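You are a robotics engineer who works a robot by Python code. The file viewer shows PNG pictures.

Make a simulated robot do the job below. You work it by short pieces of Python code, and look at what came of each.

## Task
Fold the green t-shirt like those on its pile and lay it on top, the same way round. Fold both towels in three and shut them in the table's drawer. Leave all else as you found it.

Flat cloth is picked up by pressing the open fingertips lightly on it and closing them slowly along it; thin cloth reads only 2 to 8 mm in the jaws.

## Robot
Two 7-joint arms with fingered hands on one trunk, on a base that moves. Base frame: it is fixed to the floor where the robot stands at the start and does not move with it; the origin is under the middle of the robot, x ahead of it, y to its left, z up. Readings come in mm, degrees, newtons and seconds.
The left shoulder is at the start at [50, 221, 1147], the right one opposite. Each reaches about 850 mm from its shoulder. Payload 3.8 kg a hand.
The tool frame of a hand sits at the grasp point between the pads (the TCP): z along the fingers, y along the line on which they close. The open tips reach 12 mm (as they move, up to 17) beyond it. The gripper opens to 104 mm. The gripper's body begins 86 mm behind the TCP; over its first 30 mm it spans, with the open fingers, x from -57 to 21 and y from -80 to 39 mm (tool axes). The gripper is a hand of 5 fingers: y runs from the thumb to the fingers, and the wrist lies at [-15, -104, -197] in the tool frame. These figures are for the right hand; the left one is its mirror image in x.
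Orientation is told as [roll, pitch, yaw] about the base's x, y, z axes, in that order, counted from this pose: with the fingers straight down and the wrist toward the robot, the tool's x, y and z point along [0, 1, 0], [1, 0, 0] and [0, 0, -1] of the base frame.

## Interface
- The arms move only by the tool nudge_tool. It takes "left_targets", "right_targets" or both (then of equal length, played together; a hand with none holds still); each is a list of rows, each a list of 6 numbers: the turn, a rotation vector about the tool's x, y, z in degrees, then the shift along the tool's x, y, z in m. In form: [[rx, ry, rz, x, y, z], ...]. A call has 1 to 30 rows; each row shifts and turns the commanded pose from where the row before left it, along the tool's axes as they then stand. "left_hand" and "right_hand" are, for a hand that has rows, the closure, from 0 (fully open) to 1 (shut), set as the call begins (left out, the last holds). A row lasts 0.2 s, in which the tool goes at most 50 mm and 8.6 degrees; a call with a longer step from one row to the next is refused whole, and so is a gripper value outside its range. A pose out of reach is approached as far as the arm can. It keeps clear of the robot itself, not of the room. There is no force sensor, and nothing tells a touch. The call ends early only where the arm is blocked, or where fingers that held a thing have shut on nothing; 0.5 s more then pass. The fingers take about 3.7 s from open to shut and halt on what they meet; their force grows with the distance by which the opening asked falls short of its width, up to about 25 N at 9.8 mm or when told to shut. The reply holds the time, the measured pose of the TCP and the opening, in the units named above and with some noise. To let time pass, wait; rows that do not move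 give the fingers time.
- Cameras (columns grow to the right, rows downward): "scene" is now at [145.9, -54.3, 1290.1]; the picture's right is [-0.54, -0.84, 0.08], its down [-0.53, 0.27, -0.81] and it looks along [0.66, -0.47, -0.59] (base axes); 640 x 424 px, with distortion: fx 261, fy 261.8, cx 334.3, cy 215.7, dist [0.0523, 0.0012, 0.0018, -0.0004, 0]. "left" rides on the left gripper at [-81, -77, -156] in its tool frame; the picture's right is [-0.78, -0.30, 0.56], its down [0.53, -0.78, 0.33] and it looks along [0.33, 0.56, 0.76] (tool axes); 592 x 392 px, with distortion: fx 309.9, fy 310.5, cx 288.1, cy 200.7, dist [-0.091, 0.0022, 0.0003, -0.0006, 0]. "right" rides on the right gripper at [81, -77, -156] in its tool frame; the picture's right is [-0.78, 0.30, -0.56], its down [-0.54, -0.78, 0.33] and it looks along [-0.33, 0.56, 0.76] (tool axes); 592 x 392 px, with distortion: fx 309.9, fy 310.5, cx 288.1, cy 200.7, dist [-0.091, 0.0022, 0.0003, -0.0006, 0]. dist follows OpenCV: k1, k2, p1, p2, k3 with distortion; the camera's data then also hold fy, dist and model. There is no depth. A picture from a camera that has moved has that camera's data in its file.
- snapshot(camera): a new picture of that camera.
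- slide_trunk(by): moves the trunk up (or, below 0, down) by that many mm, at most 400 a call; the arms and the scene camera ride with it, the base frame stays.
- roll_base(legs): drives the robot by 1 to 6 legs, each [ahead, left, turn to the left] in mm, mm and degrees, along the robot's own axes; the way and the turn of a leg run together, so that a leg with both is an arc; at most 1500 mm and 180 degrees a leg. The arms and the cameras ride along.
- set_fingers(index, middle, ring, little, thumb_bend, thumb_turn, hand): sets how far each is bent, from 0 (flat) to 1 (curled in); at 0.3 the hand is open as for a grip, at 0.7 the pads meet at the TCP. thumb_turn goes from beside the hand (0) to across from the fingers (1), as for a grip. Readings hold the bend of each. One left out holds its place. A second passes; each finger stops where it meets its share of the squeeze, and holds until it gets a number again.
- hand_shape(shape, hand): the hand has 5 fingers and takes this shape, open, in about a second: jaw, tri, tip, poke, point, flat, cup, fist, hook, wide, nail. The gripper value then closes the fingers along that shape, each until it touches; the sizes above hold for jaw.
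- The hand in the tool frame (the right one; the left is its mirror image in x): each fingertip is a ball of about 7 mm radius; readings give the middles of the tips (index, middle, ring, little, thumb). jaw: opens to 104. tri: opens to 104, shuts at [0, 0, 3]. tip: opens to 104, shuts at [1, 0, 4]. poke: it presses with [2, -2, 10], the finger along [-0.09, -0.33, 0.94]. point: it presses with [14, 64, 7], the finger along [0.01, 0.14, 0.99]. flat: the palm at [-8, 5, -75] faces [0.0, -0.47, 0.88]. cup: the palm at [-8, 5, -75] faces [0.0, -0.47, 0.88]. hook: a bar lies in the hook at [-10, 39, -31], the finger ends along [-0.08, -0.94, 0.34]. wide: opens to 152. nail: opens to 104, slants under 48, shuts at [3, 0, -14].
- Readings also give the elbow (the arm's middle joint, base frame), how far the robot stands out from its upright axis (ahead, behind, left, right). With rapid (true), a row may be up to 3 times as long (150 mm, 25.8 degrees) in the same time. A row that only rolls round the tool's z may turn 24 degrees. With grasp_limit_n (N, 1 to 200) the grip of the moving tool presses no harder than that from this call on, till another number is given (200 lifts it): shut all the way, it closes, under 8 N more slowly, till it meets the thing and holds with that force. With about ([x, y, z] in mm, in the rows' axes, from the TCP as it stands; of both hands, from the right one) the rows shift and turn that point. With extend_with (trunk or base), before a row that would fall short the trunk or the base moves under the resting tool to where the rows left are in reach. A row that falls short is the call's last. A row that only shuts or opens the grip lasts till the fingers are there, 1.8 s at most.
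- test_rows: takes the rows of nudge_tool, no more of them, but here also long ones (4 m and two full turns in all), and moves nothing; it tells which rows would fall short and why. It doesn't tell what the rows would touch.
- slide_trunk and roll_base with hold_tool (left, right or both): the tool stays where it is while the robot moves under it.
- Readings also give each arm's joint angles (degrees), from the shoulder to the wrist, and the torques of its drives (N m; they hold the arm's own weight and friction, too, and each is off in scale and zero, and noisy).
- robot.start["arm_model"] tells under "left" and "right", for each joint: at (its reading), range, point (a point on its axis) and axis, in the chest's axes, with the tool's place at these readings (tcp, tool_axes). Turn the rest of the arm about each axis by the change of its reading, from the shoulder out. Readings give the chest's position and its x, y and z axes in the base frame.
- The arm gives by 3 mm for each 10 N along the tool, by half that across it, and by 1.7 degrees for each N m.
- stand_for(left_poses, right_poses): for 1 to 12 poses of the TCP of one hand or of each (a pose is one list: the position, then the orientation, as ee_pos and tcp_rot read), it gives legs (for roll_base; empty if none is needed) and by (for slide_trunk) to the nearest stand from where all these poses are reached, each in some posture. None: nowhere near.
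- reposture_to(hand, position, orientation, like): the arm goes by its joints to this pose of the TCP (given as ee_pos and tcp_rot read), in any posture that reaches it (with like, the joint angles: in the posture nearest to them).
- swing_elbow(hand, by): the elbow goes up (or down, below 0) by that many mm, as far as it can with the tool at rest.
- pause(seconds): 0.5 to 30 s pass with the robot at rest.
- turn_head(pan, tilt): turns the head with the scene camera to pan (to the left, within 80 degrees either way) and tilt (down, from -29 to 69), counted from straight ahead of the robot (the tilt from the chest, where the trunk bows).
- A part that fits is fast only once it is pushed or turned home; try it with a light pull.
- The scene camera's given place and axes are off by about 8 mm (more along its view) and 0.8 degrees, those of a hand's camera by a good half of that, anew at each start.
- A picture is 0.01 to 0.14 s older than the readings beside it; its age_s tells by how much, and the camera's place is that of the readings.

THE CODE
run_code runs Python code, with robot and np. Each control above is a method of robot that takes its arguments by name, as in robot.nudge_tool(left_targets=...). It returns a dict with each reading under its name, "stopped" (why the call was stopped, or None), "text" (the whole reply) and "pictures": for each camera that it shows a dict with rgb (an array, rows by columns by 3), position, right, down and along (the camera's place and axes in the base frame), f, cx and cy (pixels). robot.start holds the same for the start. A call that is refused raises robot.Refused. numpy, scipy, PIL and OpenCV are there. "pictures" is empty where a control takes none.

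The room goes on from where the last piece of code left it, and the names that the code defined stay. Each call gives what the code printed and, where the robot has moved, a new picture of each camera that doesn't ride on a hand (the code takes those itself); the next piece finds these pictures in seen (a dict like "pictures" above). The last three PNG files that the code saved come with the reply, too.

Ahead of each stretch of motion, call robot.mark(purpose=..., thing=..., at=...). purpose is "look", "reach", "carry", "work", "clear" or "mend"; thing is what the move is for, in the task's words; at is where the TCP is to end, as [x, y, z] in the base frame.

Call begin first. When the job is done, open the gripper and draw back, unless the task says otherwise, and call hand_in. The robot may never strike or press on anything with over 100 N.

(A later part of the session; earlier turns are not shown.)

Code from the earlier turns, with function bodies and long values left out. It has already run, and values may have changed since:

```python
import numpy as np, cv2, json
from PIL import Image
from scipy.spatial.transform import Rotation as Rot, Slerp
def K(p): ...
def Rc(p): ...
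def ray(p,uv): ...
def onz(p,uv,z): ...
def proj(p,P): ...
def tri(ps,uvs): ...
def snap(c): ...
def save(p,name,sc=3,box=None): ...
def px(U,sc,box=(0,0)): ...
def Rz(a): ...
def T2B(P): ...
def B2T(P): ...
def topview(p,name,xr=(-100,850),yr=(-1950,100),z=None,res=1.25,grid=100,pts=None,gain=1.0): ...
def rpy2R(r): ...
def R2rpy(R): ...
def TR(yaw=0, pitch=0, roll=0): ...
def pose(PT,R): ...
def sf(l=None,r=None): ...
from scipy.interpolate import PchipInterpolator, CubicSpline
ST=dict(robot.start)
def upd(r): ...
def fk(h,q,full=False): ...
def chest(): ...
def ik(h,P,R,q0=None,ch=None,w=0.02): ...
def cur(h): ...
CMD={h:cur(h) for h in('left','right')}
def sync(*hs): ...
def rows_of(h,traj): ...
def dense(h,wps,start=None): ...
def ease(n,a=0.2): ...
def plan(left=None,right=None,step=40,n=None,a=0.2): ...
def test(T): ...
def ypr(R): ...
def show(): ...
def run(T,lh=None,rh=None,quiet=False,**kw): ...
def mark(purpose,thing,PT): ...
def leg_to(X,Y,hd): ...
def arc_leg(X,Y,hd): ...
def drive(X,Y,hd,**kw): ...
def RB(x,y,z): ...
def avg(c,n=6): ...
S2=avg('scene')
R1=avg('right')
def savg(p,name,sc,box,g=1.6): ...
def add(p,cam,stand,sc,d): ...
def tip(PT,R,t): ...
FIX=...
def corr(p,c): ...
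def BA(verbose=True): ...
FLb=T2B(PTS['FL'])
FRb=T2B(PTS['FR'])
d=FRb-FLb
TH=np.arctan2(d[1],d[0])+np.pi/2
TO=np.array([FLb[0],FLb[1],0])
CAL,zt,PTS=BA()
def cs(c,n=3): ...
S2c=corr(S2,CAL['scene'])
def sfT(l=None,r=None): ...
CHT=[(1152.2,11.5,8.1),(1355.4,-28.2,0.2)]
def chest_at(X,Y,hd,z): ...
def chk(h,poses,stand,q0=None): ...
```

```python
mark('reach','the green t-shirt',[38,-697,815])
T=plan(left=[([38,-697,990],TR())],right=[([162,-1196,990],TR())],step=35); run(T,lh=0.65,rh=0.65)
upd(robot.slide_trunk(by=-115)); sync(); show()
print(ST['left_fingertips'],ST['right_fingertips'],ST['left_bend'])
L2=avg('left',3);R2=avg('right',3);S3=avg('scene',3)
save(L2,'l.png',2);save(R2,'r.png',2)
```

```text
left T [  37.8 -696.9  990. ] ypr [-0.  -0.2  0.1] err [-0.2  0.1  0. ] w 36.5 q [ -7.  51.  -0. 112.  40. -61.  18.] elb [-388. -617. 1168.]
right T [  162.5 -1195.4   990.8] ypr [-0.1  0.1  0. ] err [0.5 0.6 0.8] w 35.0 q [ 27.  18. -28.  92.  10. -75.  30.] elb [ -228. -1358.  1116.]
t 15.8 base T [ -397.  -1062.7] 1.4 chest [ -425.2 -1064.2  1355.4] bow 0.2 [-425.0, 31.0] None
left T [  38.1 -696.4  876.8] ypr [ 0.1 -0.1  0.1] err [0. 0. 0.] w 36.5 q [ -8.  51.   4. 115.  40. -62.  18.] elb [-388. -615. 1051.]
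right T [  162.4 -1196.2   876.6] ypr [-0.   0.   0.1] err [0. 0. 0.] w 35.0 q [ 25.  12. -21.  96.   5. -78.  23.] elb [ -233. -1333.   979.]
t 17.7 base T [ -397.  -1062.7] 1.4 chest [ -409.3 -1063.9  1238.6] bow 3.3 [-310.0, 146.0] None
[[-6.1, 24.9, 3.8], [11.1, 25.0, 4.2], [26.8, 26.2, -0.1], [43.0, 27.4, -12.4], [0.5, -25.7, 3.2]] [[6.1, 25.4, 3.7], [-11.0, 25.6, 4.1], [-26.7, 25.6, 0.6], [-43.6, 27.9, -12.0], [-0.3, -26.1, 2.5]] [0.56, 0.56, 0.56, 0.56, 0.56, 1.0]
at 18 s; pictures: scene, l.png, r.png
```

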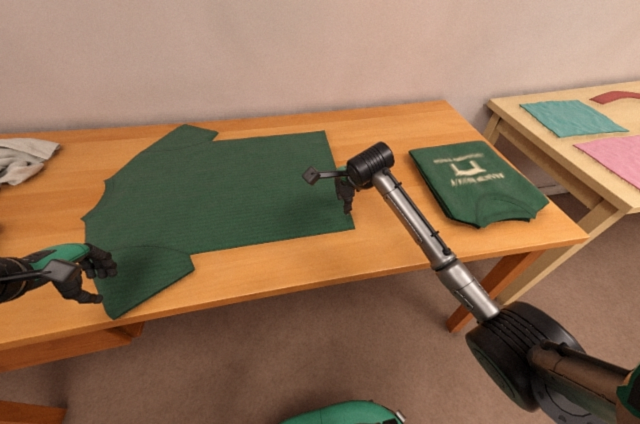

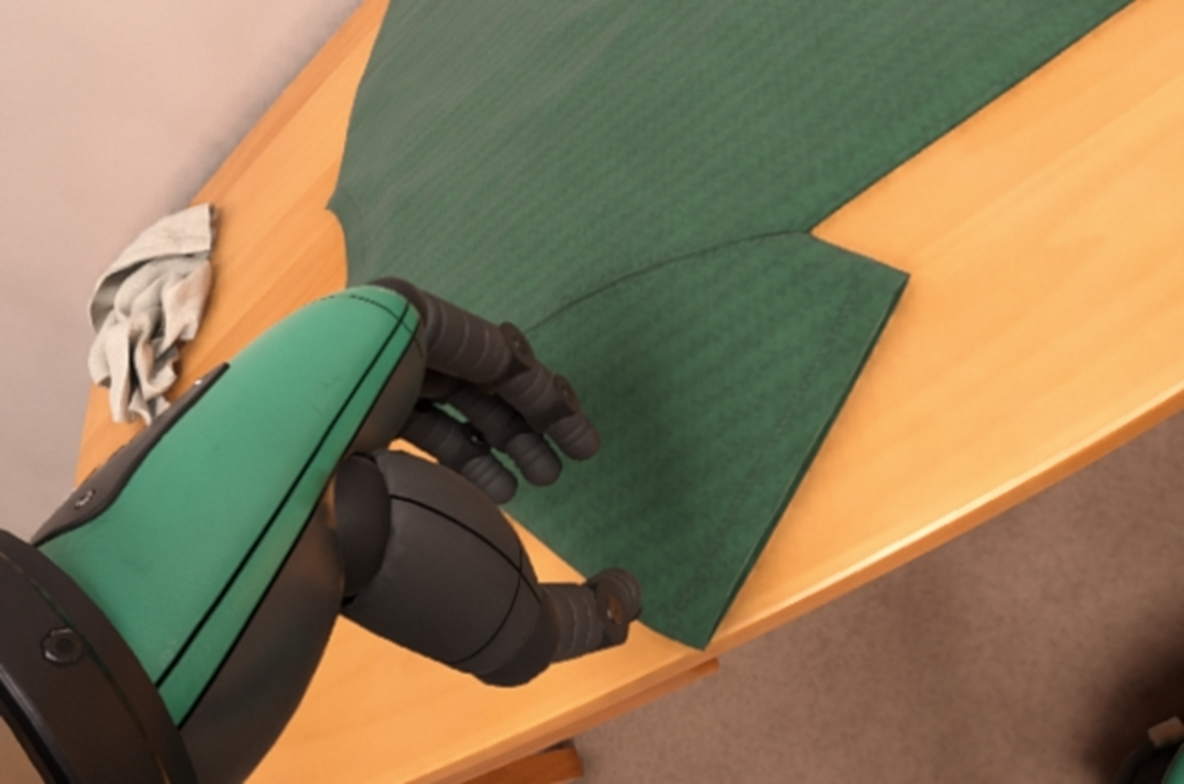

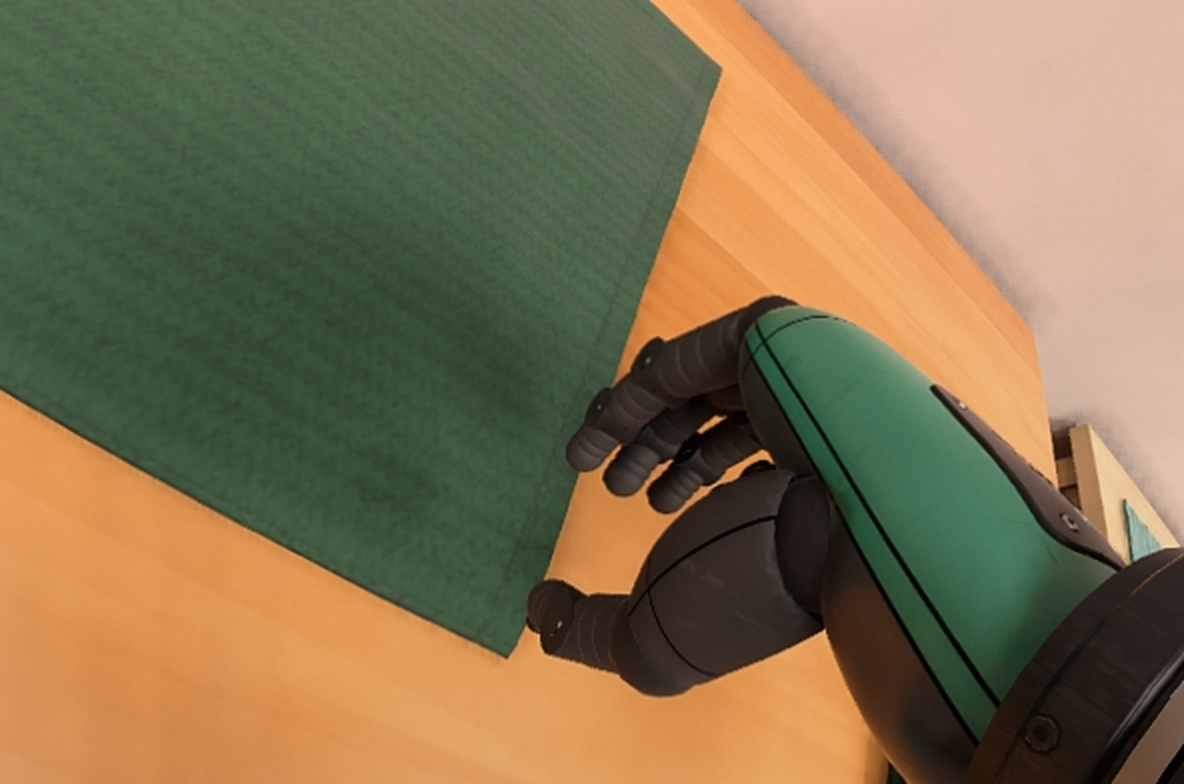

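```python
CHT.append((1238.6,-12.3,3.3))
add(L2,'left',1,2,dict(ntip=(706,650),ncuf=(910,274),narm=(810,232),fcol=(326,207),li3=(581,441)))
add(R2,'right',1,2,dict(nhem=(508,658),fhem=(722,68),BR=(1031,328),ri3=(586,452),rm3=(623,478)))
FIX['li3']=tip(*cur('left'),[-6.1,25,3.8]);FIX['ri3']=tip(*cur('right'),[6.1,25.3,3.8]);FIX['rm3']=tip(*cur('right'),[-11,25.5,4.1])
CAL,zt,PTS=BA()
savg(L2,'l.png',6,(310,110,480,340),1.3)
savg(S3,'a.png',8,(390,125,570,250))
```

```text
[[ 0.6   8.66  7.86  0.4   0.23 -0.41]
 [-0.79  0.35 -0.6   0.15 -0.17 -0.28]
 [-0.68 -3.08  0.18  0.08  0.61  0.14]] 
zt 800.4804048006051 +- 2.0109581198251956 [[ 2.02 -2.42  0.  ]
 [-0.03  0.03  0.  ]] rms 0.5040612308835862
BL [777.3   2.2 799.7] 
BR [  783.5 -1796.6   798.5] 
FL [ -1.5   1.1 800.5] 
FR [    1.2 -1797.3   800.5] 
farm [ 629.9 -806.6  803.1] 
fcol [ 456.3 -519.6  804.2] 
fcuf [ 684.1 -824.6  804.4] 
fhem [  625.  -1222.8   804.2] 
ftip [ 761.8 -692.7  803.5] 
li2 [  32.2 -706.7 1019.8] [ 0.6 -0.8  0.1]
li3 [  62.8 -702.9  872.6] [-0.4 -0.3 -0.4]
lt0 [-216.2  -71.6  901.9] [ 0.3 -0.   0.3]
lt1 [-215.4  -71.8 1100.1] [ 0.6 -0.3  0.6]
lt2 [ -88.2 -703.4 1020.8] [-2.   0.3 -0.1]
narm [ 129.2 -806.5  803.3] 
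ncol [ 303.3 -517.5  803.5] 
ncuf [  85.7 -824.9  804. ] 
nhem [  132.3 -1222.2   802.9] 
ntip [  -0.6 -689.5  803.8] 
pBL [  407.4 -1475.1   826.5] 
pNL [   60.6 -1542.2   819.7] 
pSL [  109.2 -1483.5   812.1] 
ri2 [   65.4 -1454.2  1010.8] [ 0.1 -0.2  0.3]
ri3 [  187.5 -1190.1   872.7] [-0.2  0.1 -0.1]
rm3 [  187.5 -1207.    872.2] [-0.3  0.3 -0.3]
rt0 [-269.5 -533.2  810.8] [-0.3 -0.1 -0. ]
rt1 [-268.5 -532.8 1009.9] [ 0.7 -0.2  0.6]
rt2 [  -52.7 -1462.2  1010.9] [-0.4  0.4 -0. ]
at 18 s; pictures: l.png, a.png
```

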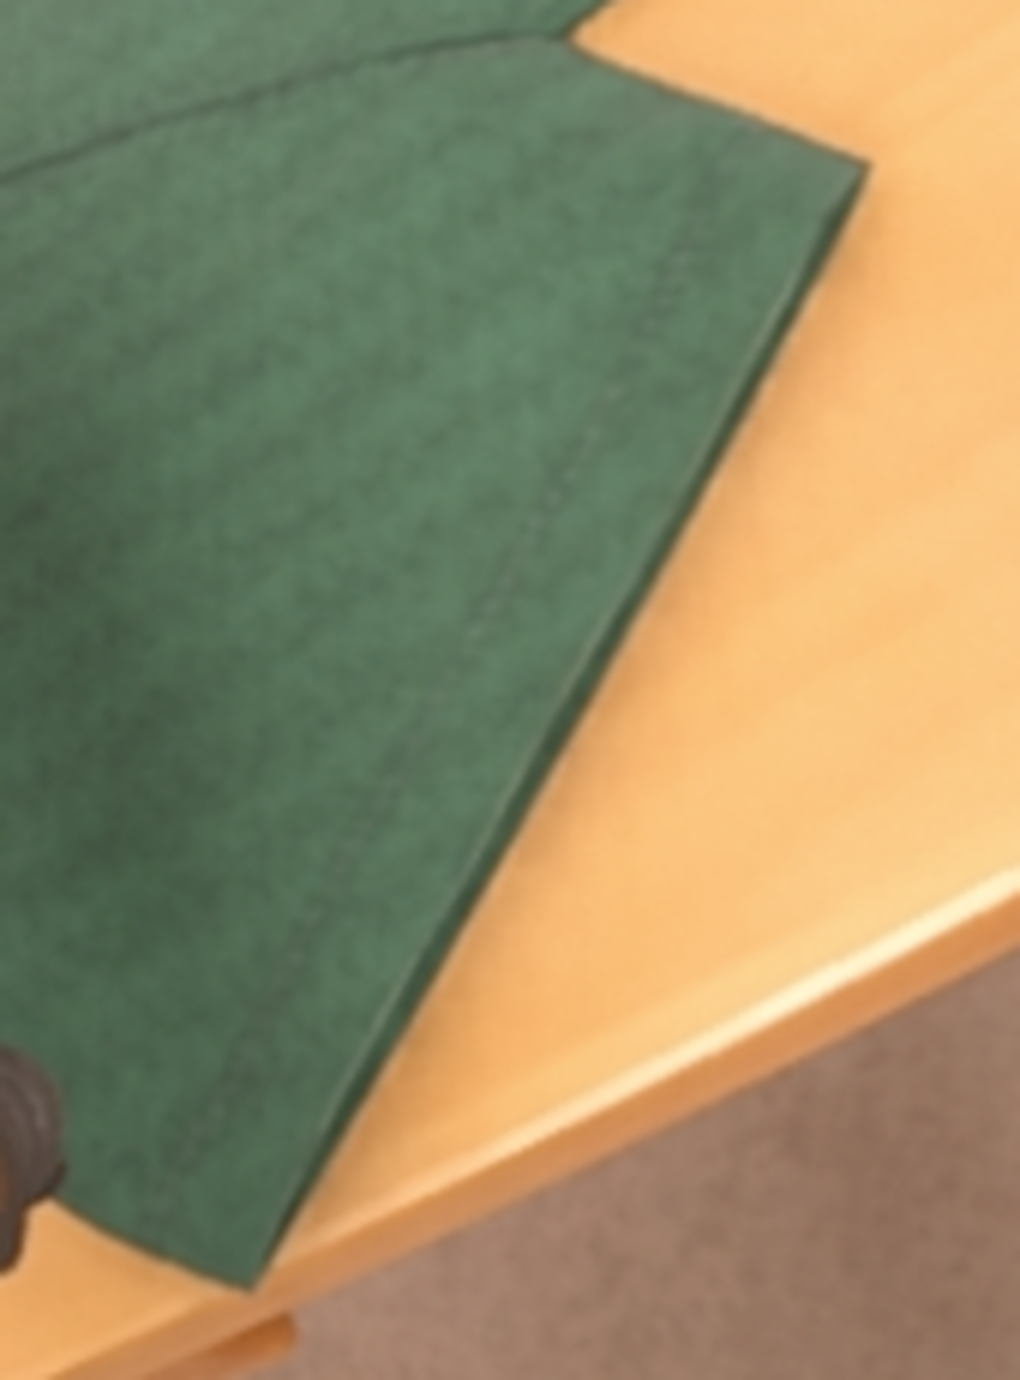

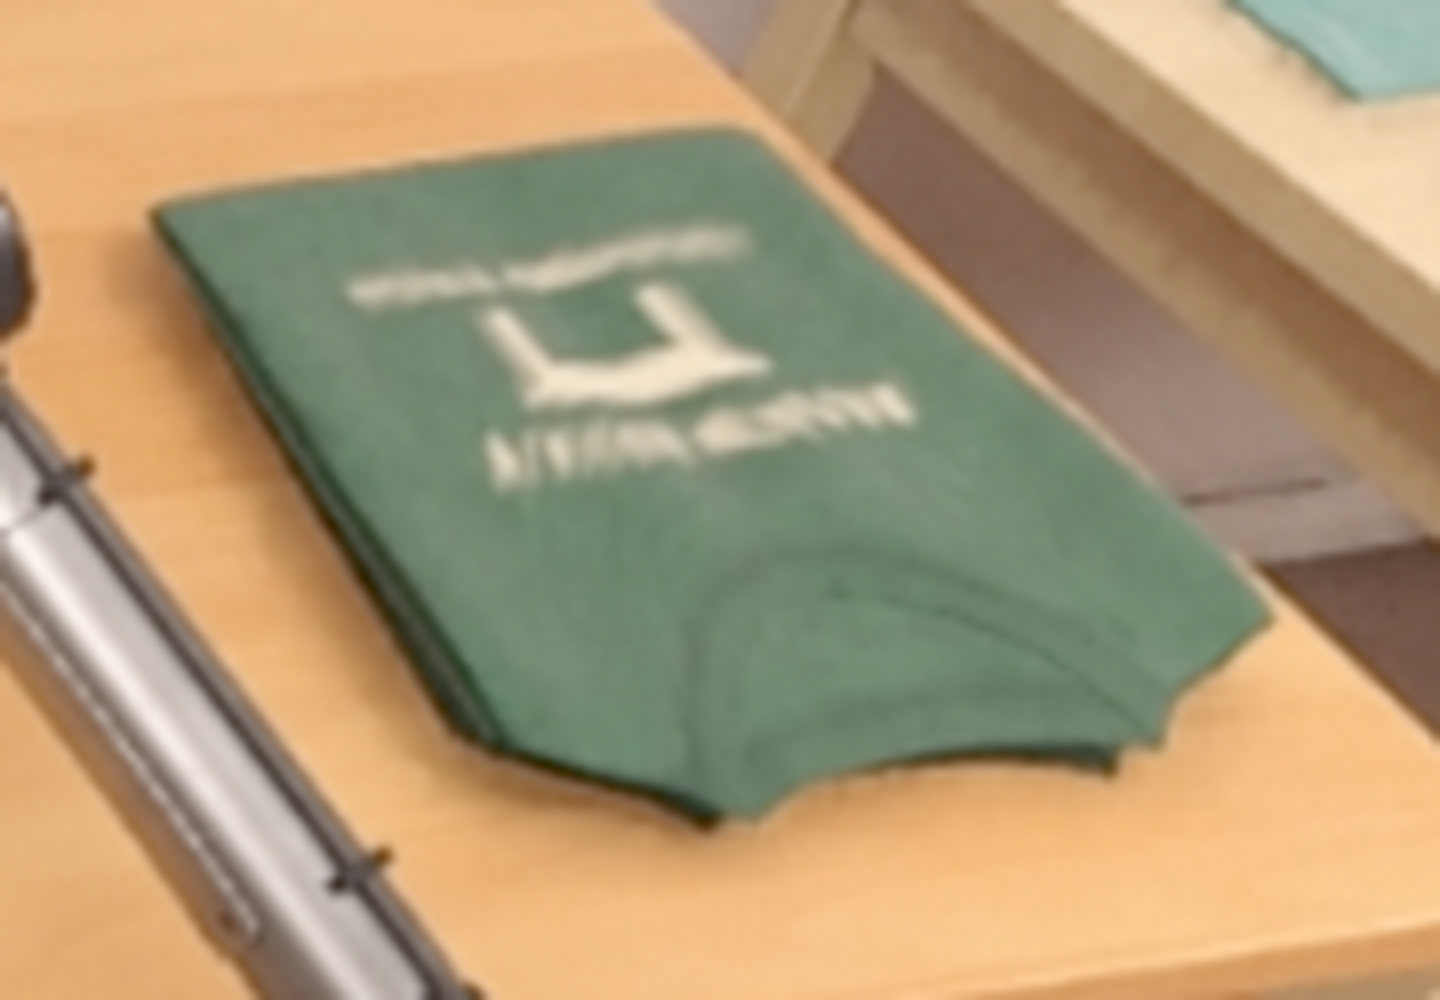

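```python
ZT=800.5
def jac(h):
    q=np.array(ST[h+'_joint angles'],float); c,Rch=chest(); P,_=fk(h,q); J=[]
    for i in range(7):
        d=q.copy(); d[i]+=.01; J.append(Rz(-TH)@Rch@(fk(h,d)[0]-P)/np.radians(.01)/1000)
    return np.array(J)
def tq(): return {h:np.array(ST[h+'_joint torques']) for h in('left','right')}
def force(t0):
    for h in('left','right'):
        dt=np.array(ST[h+'_joint torques'])-t0[h]; print(h,'F on hand',-np.linalg.lstsq(jac(h),dt,rcond=None)[0], dt)
t0=tq()
T=plan(left=[[38,-696,813]],right=[[164,-1196,813]],step=14,a=0.4); run(T)
force(t0); print(ST['left_fingertips'],ST['right_fingertips'],ST['left_bend'],ST['right_bend'])
def hands(sc=2):
    l=cs('left',2);r=cs('right',2)
    im=np.hstack([l['rgb'][100:392,130:480],r['rgb'][100:392,112:462]]); im=(255*(im/255.)**(1/1.3)).astype(np.uint8)
    Image.fromarray(im).resize((int(700*2.5),int(292*2.5)),Image.LANCZOS).save('h.png'); return l,r
_=hands()
```

```text
left T [  38.1 -696.2  814.8] ypr [0.1 0.1 0.1] err [ 0.1 -0.2  1.8] w 36.5 q [ -8.  46.  -2. 108.  35. -54.  16.] elb [-391. -631. 1034.]
right T [  163.5 -1195.1   814.1] ypr [-0.   0.2  0.1] err [-0.5  0.9  1.1] w 35.3 q [ 22.  13. -24.  88.   4. -67.  26.] elb [ -243. -1336.   975.]
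t 19.4 base T [ -397.1 -1062.7] 1.4 chest [ -410.2 -1063.9  1239.1] bow 3.3 [-310.0, 146.0] None
left F on hand [2.  0.7 4.1] [-2.6 -0.8 -2.1 -1.2  0.2 -0.6 -0. ]
right F on hand [3.3 2.3 1.9] [-2.6  1.5 -0.  -1.4  0.1 -0.6 -0.1]
[[-6.1, 24.9, 3.8], [11.1, 25.0, 4.2], [26.8, 26.2, -0.1], [43.0, 27.4, -12.4], [0.5, -25.7, 3.2]] [[6.1, 25.4, 3.7], [-11.0, 25.6, 4.1], [-26.7, 25.6, 0.6], [-43.6, 27.9, -12.0], [-0.3, -26.1, 2.5]] [0.56, 0.56, 0.56, 0.56, 0.56, 1.0] [0.56, 0.57, 0.56, 0.56, 0.56, 1.0]
at 19 s; pictures: scene, h.png
```

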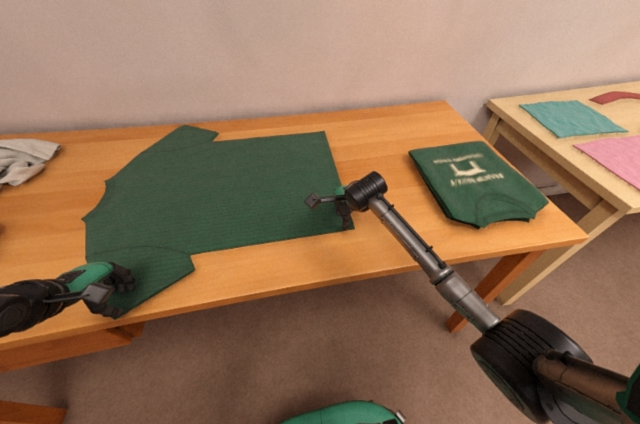

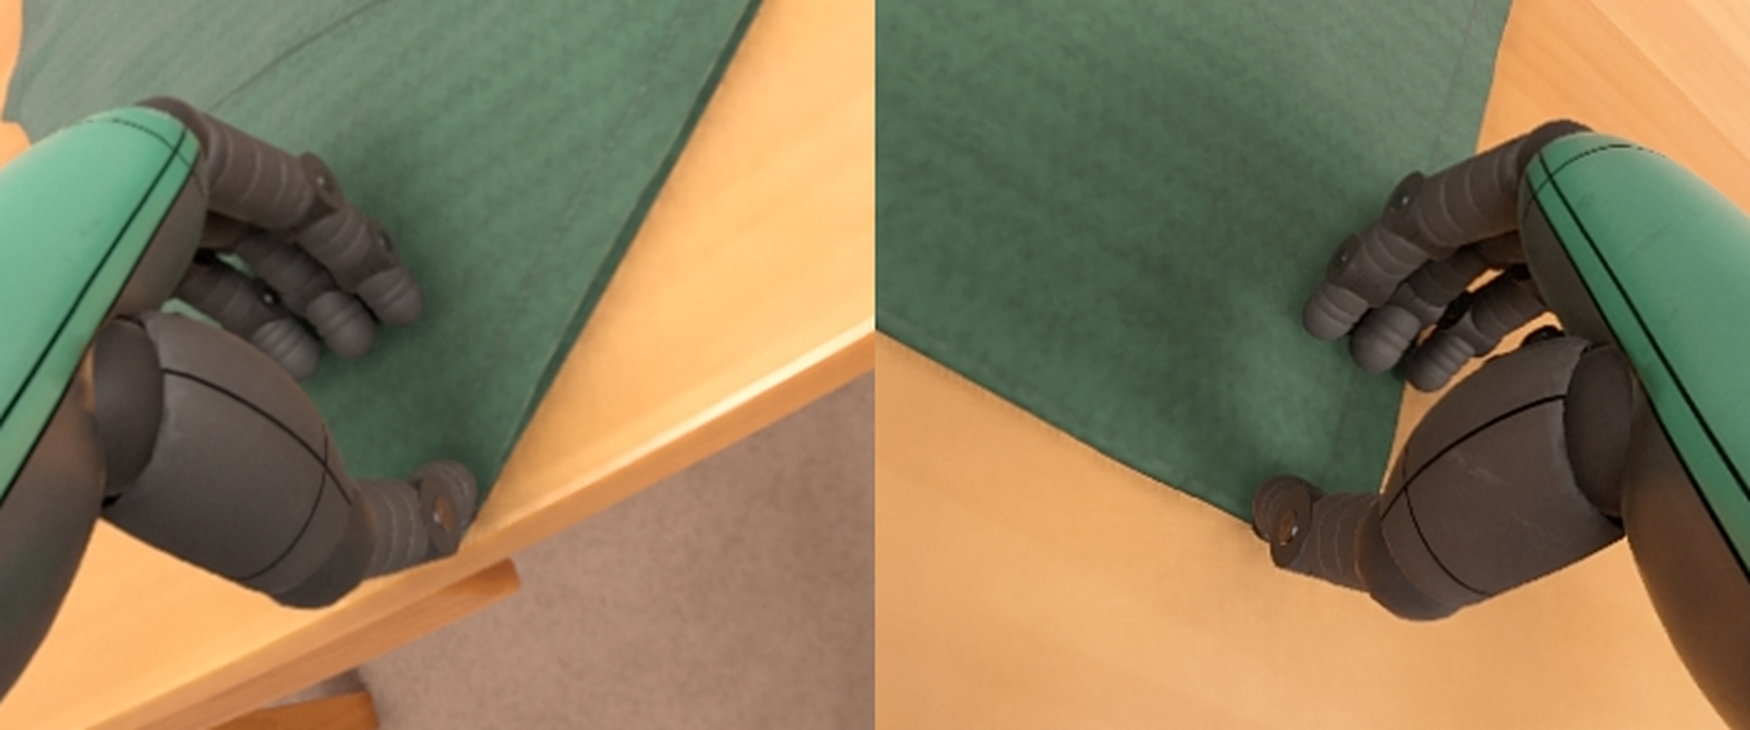

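```python
def pinch(hs,shift=None,dz=0,dp=0,side=1,extra=2,**kw):
    T={}
    n=int(np.ceil(max(ST[h+'_width'] for h in hs)/28/0.2))
    for h in hs:
        P,R=CMD[h]; y=Rz(-TH)@R[:,1]; y[2]=0; y/=np.linalg.norm(y)
        sd=side[h] if isinstance(side,dict) else side
        s=(ST[h+'_width']-5)/2*sd if shift is None else shift
        R2=R@Rot.from_euler('x',-dp,degrees=True).as_matrix()
        T[h]=[(P+y*s*min(1,(i+1)/n)+[0,0,dz],R2) for i in range(n+extra)]
    return run(T,lh=1 if 'left' in hs else None,rh=1 if 'right' in hs else None,**kw)
print(ypr(TR()@Rot.from_euler('x',-1.5,degrees=True).as_matrix()))
mark('work','the green t-shirt',[54,-696,813])
pinch(['left','right'],dz=-0.7,dp=1.5)
print(ST['left_fingertips'],ST['right_fingertips'],ST['left_bend'],ST['right_bend'])
_=hands()
```

```text
[ 0.   1.5 -0. ]
left T [  53.5 -697.3  815. ] ypr [-0.   1.7 -0.1] err [-0.3 -1.3  2.7] w 0.0 q [ -5.  46.  -3. 105.  35. -52.  15.] elb [-381. -634. 1029.]
right T [  178.6 -1196.1   814.3] ypr [-0.   1.6 -0. ] err [-0.5 -0.1  2. ] w 0.0 q [ 24.  12. -24.  85.   4. -65.  26.] elb [ -234. -1333.   978.]
t 21.7 base T [ -397.1 -1062.7] 1.4 chest [ -411.2 -1064.3  1239.1] bow 3.2 [-310.0, 146.0] None
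[[-5.5, 3.0, 4.5], [13.3, 2.3, 4.2], [27.0, 0.2, -0.2], [42.8, 2.5, -12.7], [1.6, -6.7, 4.2]] [[4.8, 4.4, 5.0], [-11.1, 4.8, 3.6], [-28.4, -0.2, 1.0], [-43.1, 1.8, -11.7], [-1.1, -9.7, 4.2]] [0.69, 0.71, 0.72, 0.72, 0.7, 1.0] [0.68, 0.7, 0.71, 0.72, 0.7, 1.0]
at 22 s; pictures: scene, h.png
```

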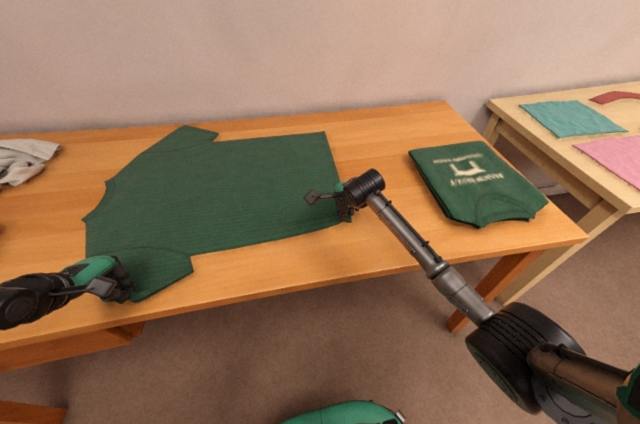

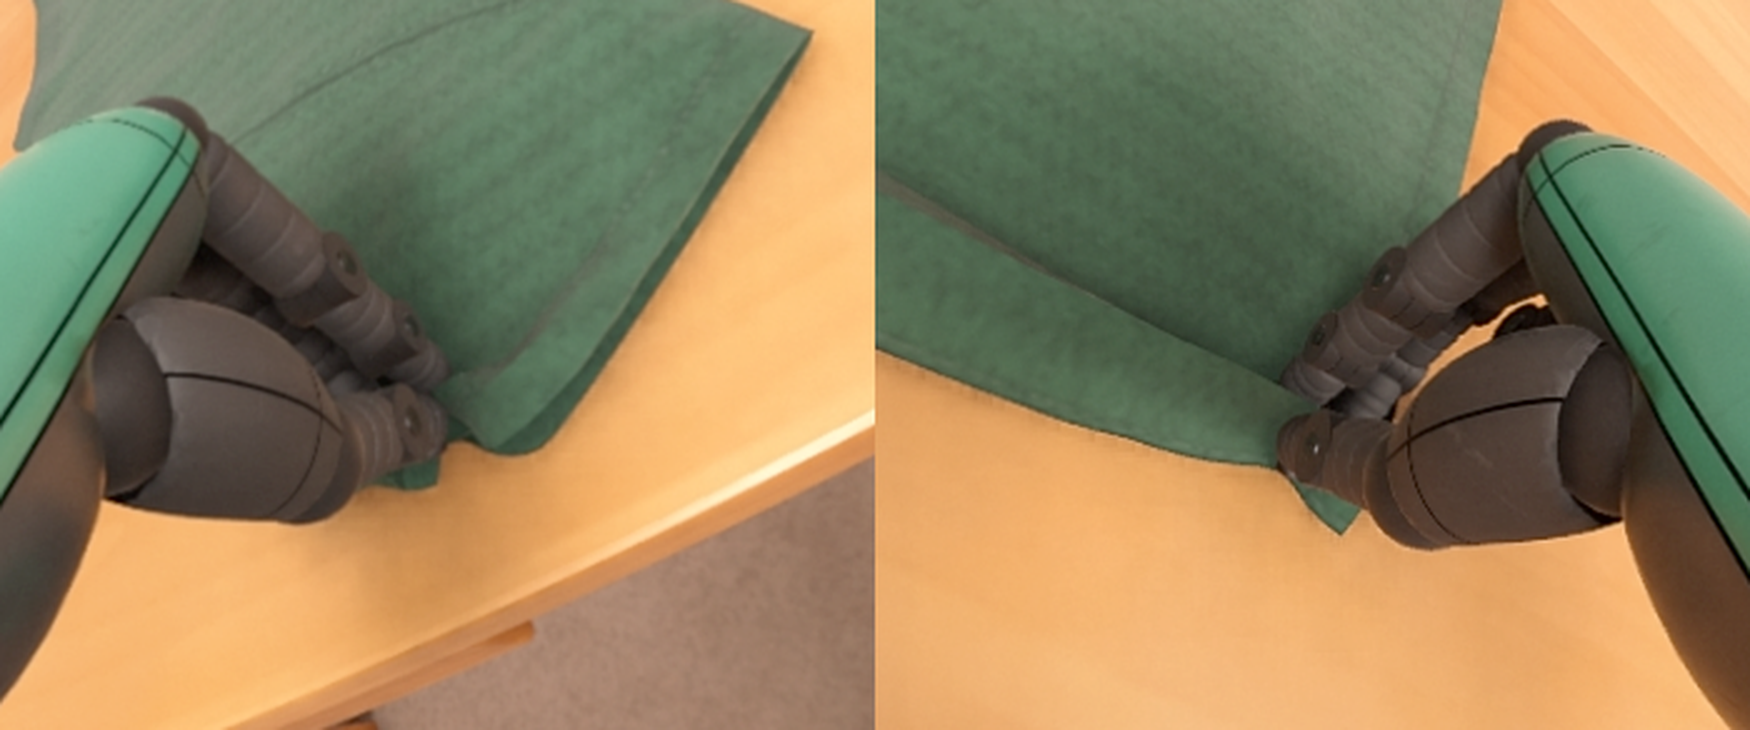

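```python
mark('work','the green t-shirt',[-146,-696,840])
T=plan(left=[[52,-696,826],[24,-696,842]],right=[[177,-1196,826],[149,-1196,842]],step=12); run(T)
_=hands()
```

```text
left T [  24.2 -696.5  840.4] ypr [-0.   1.6 -0.1] err [ 0.2 -0.5 -1.6] w 0.0 q [-14.  48.   4. 114.  36. -54.  17.] elb [-409. -623. 1045.]
right T [  148.5 -1196.1   840.1] ypr [-0.   1.5 -0.1] err [-0.5 -0.1 -1.9] w 0.0 q [ 20.  14. -23.  97.   3. -71.  26.] elb [ -256. -1343.   971.]
t 23.1 base T [ -397.1 -1062.7] 1.4 chest [ -409.5 -1063.8  1239. ] bow 3.3 [-310.0, 146.0] None
at 23 s; pictures: scene, h.png
```

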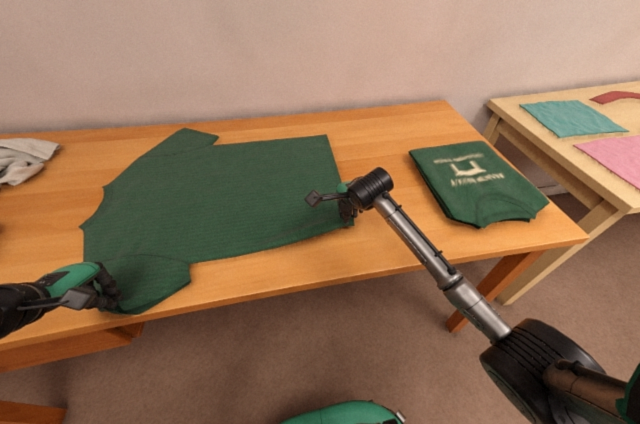

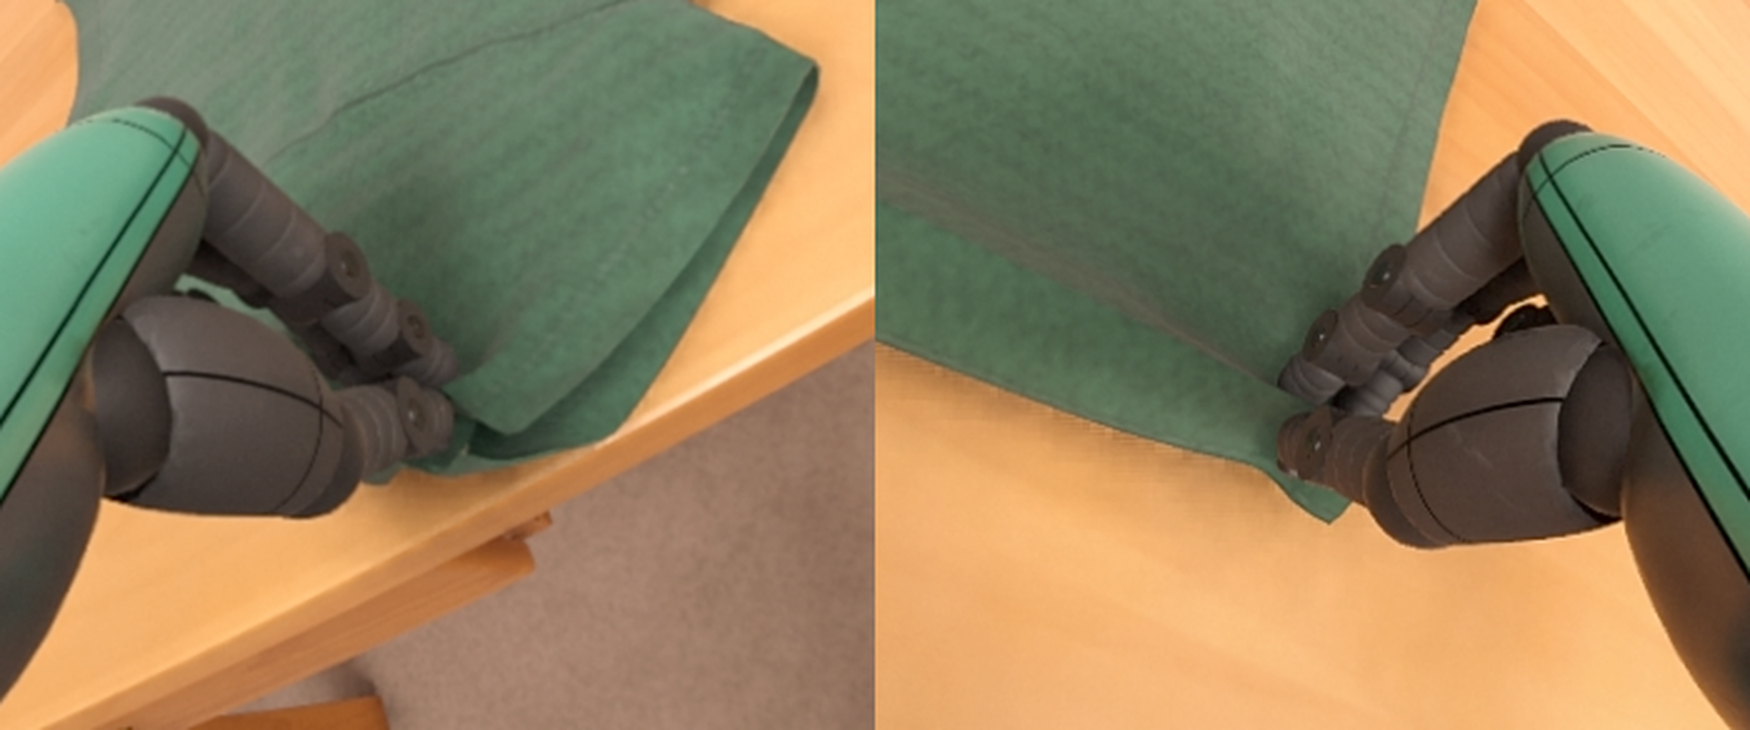

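```python
T=plan(left=[[-138,-696,848]],right=[[-13,-1196,848]],step=22); test(T); run(T)
S=cs('scene'); _=topview(S,'t.png',z=803,xr=(-150,700),yr=(-1350,-400),res=0.8,grid=50,gain=1.4)
_=hands()
```

```text
every row is in reach
left fingertips at the last pose, as now bent (base frame): [[407.0, -611.0, 841.0], [411.0, -597.0, 841.0], [414.0, -578.0, 846.0], [421.0, -563.0, 858.0], [399.0, -602.0, 842.0]]
right fingertips at the last pose, as now bent (base frame): [[368.0, -1113.0, 842.0], [363.0, -1128.0, 843.0], [352.0, -1143.0, 845.0], [349.0, -1157.0, 858.0], [352.0, -1114.0, 842.0]]
left T [-138.  -695.6  846.7] ypr [-0.1  1.5  0.1] err [ 0.   0.4 -1.3] w 0.0 q [-57.  32.  31. 137.  39. -46.   6.] elb [-573. -677. 1096.]
right T [  -13.5 -1195.4   846.1] ypr [ 0.1  1.5 -0.1] err [-0.5  0.6 -1.9] w 0.0 q [ -8.  22. -23. 130.  -5. -77.  34.] elb [ -390. -1385.   962.]
t 25.5 base T [ -397.1 -1062.7] 1.4 chest [ -408.8 -1063.6  1238.6] bow 3.3 [-310.0, 146.0] None
at 26 s; pictures: scene, t.png, h.png
```

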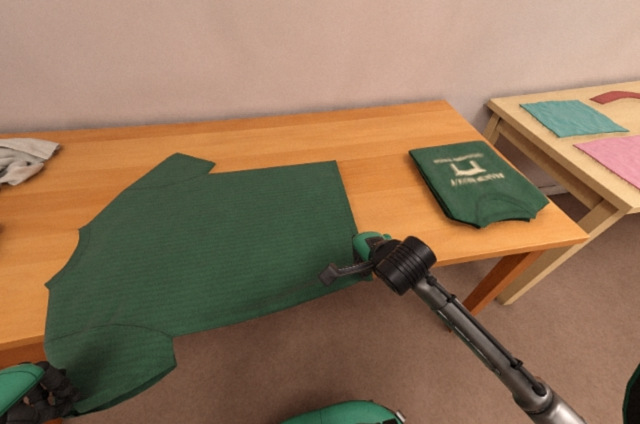

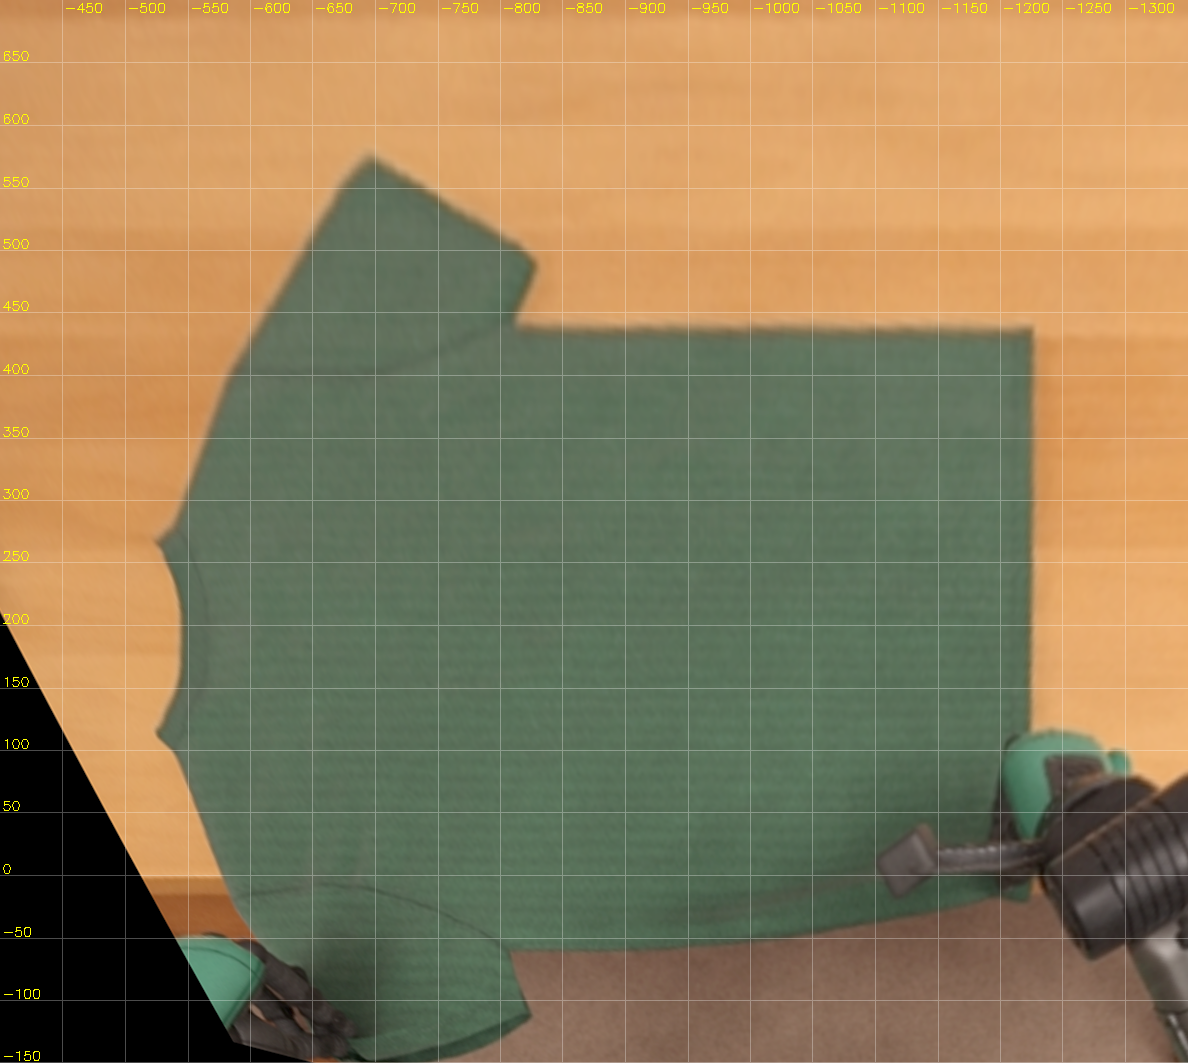

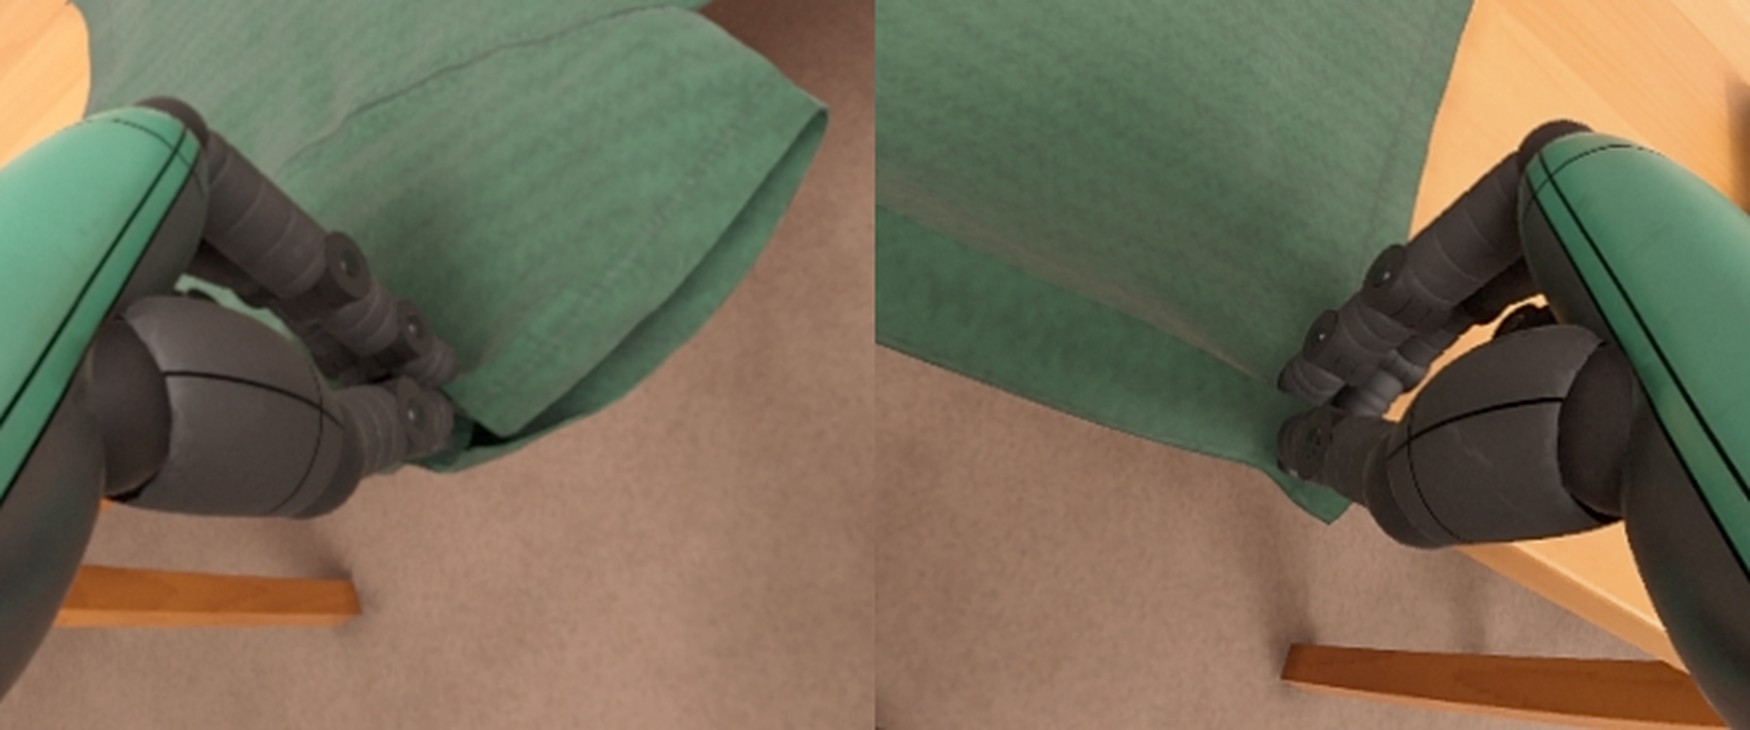

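```python
sync()
def arcpts(x0,z0,x1,z1,h,n=8):
    c=(x0+x1)/2; r=(x1-x0)/2; out=[]
    for t in np.linspace(0,1,n+1)[1:]:
        a=np.pi*t; out.append((c-r*np.cos(a), z0+(z1-z0)*t+h*np.sin(a),t))
    return out
mark('work','the green t-shirt',[225,-700,824])
Lw=[([x,-696-4*t,z],TR(0,1.5-13.5*t)) for x,z,t in arcpts(-138,847,225,825,128)]
Rw=[([x,-1196-4*t,z],TR(0,1.5-13.5*t)) for x,z,t in arcpts(-13,846,100,824,27)]
def plan_sync(W,N,a=0.2):
    # waypoints of both hands are met at the same moments
    T={}
    for h,w in W.items():
        Ps=np.array([CMD[h][0]]+[np.array(p,float) for p,_ in w]); Rs=[CMD[h][1]]+[r for _,r in w]
        T[h]=(Ps,Rs)
    d=np.max([[max(np.linalg.norm(Ps[i+1]-Ps[i]),5.5*np.degrees(Rot.from_matrix(Rs[i].T@Rs[i+1]).magnitude()),1e-3) for i in range(len(Ps)-1)] for Ps,Rs in T.values()],0)
    s=np.r_[0,np.cumsum(d)]; U=np.minimum(ease(N,a)*s[-1],s[-1])
    return {h:list(zip(PchipInterpolator(s,Ps)(U),Slerp(s,Rot.from_matrix(np.array(Rs)))(U).as_matrix())) for h,(Ps,Rs) in T.items()}
T=plan_sync({'left':Lw,'right':Rw},24); r=test(T)
if 'every row' in r['text']:
    run(T)
    S=cs('scene'); _=topview(S,'t.png',z=805,xr=(-100,650),yr=(-1350,-400),res=0.8,grid=50,gain=1.5)
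    _=hands()
```

```text
every row is in reach
left fingertips at the last pose, as now bent (base frame): [[748.0, -732.0, 819.0], [752.0, -718.0, 819.0], [756.0, -699.0, 825.0], [766.0, -686.0, 836.0], [740.0, -723.0, 822.0]]
right fingertips at the last pose, as now bent (base frame): [[473.0, -1154.0, 819.0], [467.0, -1169.0, 819.0], [458.0, -1184.0, 823.0], [457.0, -1200.0, 836.0], [457.0, -1155.0, 823.0]]
left T [ 225.1 -700.1  823.8] ypr [ -0.  -12.2  -0.1] err [ 0.1 -0.1 -1.2] w 0.0 q [ 52.  28. -30.  45.  41. -62.  -2.] elb [-161. -715. 1081.]
right T [  100.4 -1201.1   824.1] ypr [ -0.  -12.1   0. ] err [ 0.4 -1.1  0.1] w 0.0 q [ 19.  14. -21.  97.   9. -84.  23.] elb [ -257. -1339.   970.]
t 31.4 base T [ -397.  -1062.7] 1.4 chest [ -409.2 -1063.7  1239.5] bow 3.3 [-310.0, 146.0] None
at 32 s; pictures: scene, t.png, h.png
```

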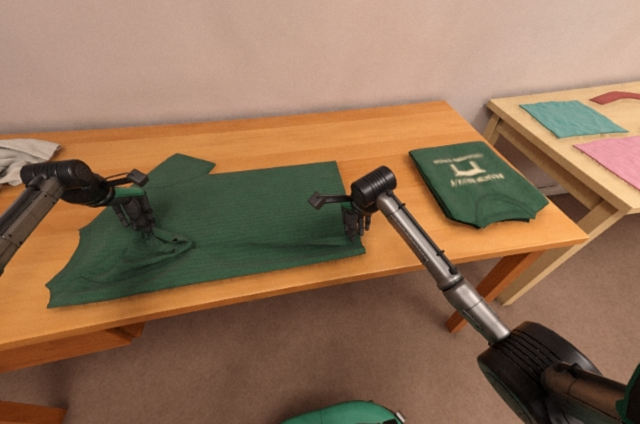

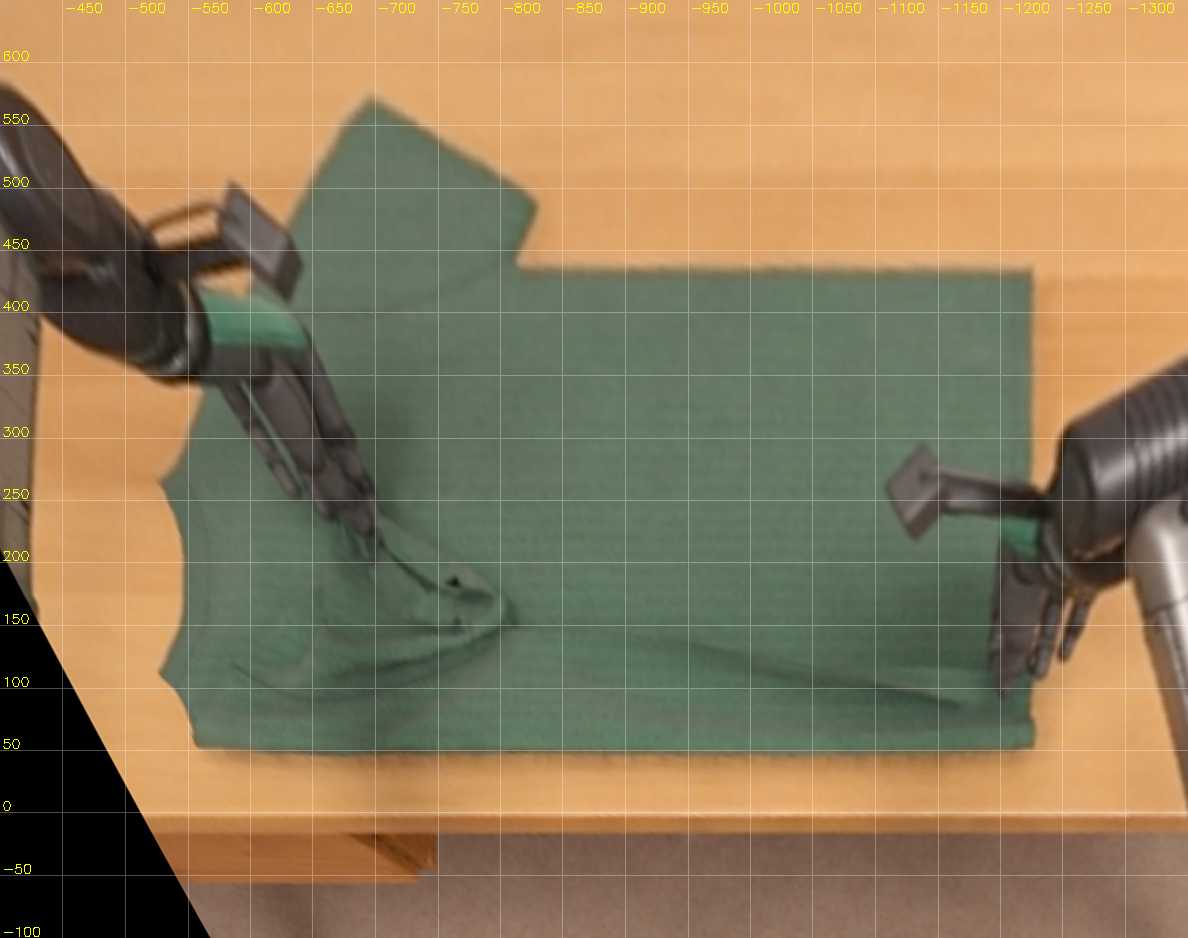

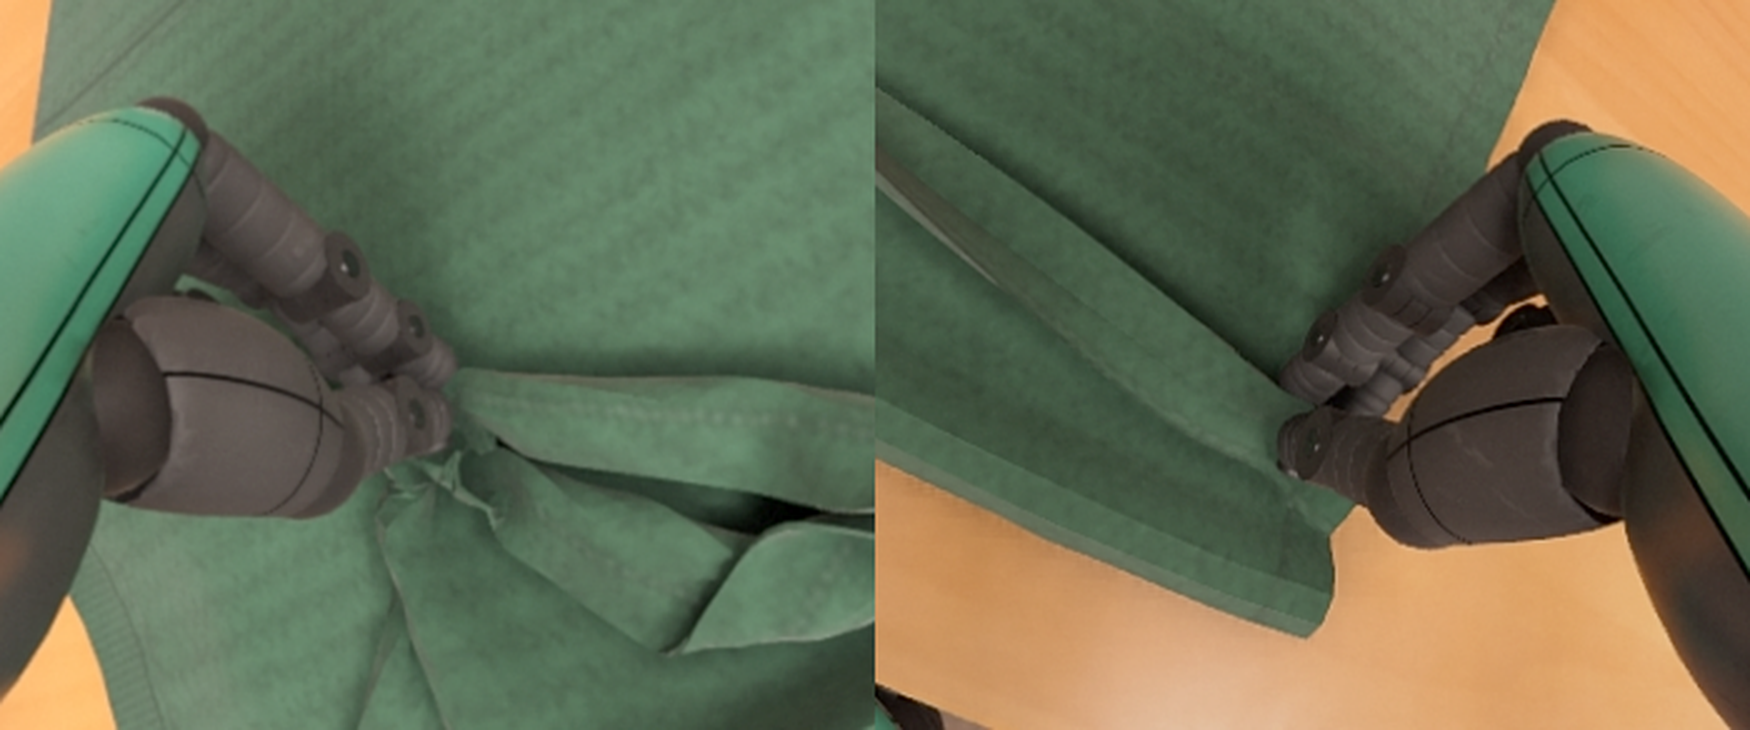

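```python
sync()
mark('clear','the green t-shirt',[280,-700,850])
T={h:[(CMD[h][0]+[15*(i+1)/6,0,2*(i+1)/6],TR(0,-12+10*(i+1)/6)) for i in range(6)] for h in('left','right')}
run(T,lh=0.65,rh=0.65,quiet=True)
_=hands(); import shutil; shutil.copy('h.png','h0.png')
T=plan(left=[([275,-702,824],TR(0,0)),([305,-702,826],TR(0,0)),([318,-702,870],TR(0,0))],right=[([150,-1201,824],TR(0,0)),([180,-1201,826],TR(0,0)),([193,-1201,870],TR(0,0))],step=16); r=test(T)
```

```text
left hand would fall short: row 5, 6 (row 5: the arm is stretched; short by 8.0 mm and 0.0 degrees; the last pose is in reach with the trunk moved by -150.0 mm; with extend_with the robot looks for a place from which the rows are in reach)
left fingertips at the last pose, as now bent (base frame): [[857.0, -771.0, 867.0], [862.0, -754.0, 867.0], [868.0, -739.0, 871.0], [875.0, -726.0, 883.0], [810.0, -748.0, 868.0]]
right fingertips at the last pose, as now bent (base frame): [[580.0, -1190.0, 867.0], [576.0, -1207.0, 868.0], [570.0, -1222.0, 870.0], [566.0, -1236.0, 883.0], [529.0, -1179.0, 867.0]]
at 33 s; pictures: scene, h.png, h0.png
```

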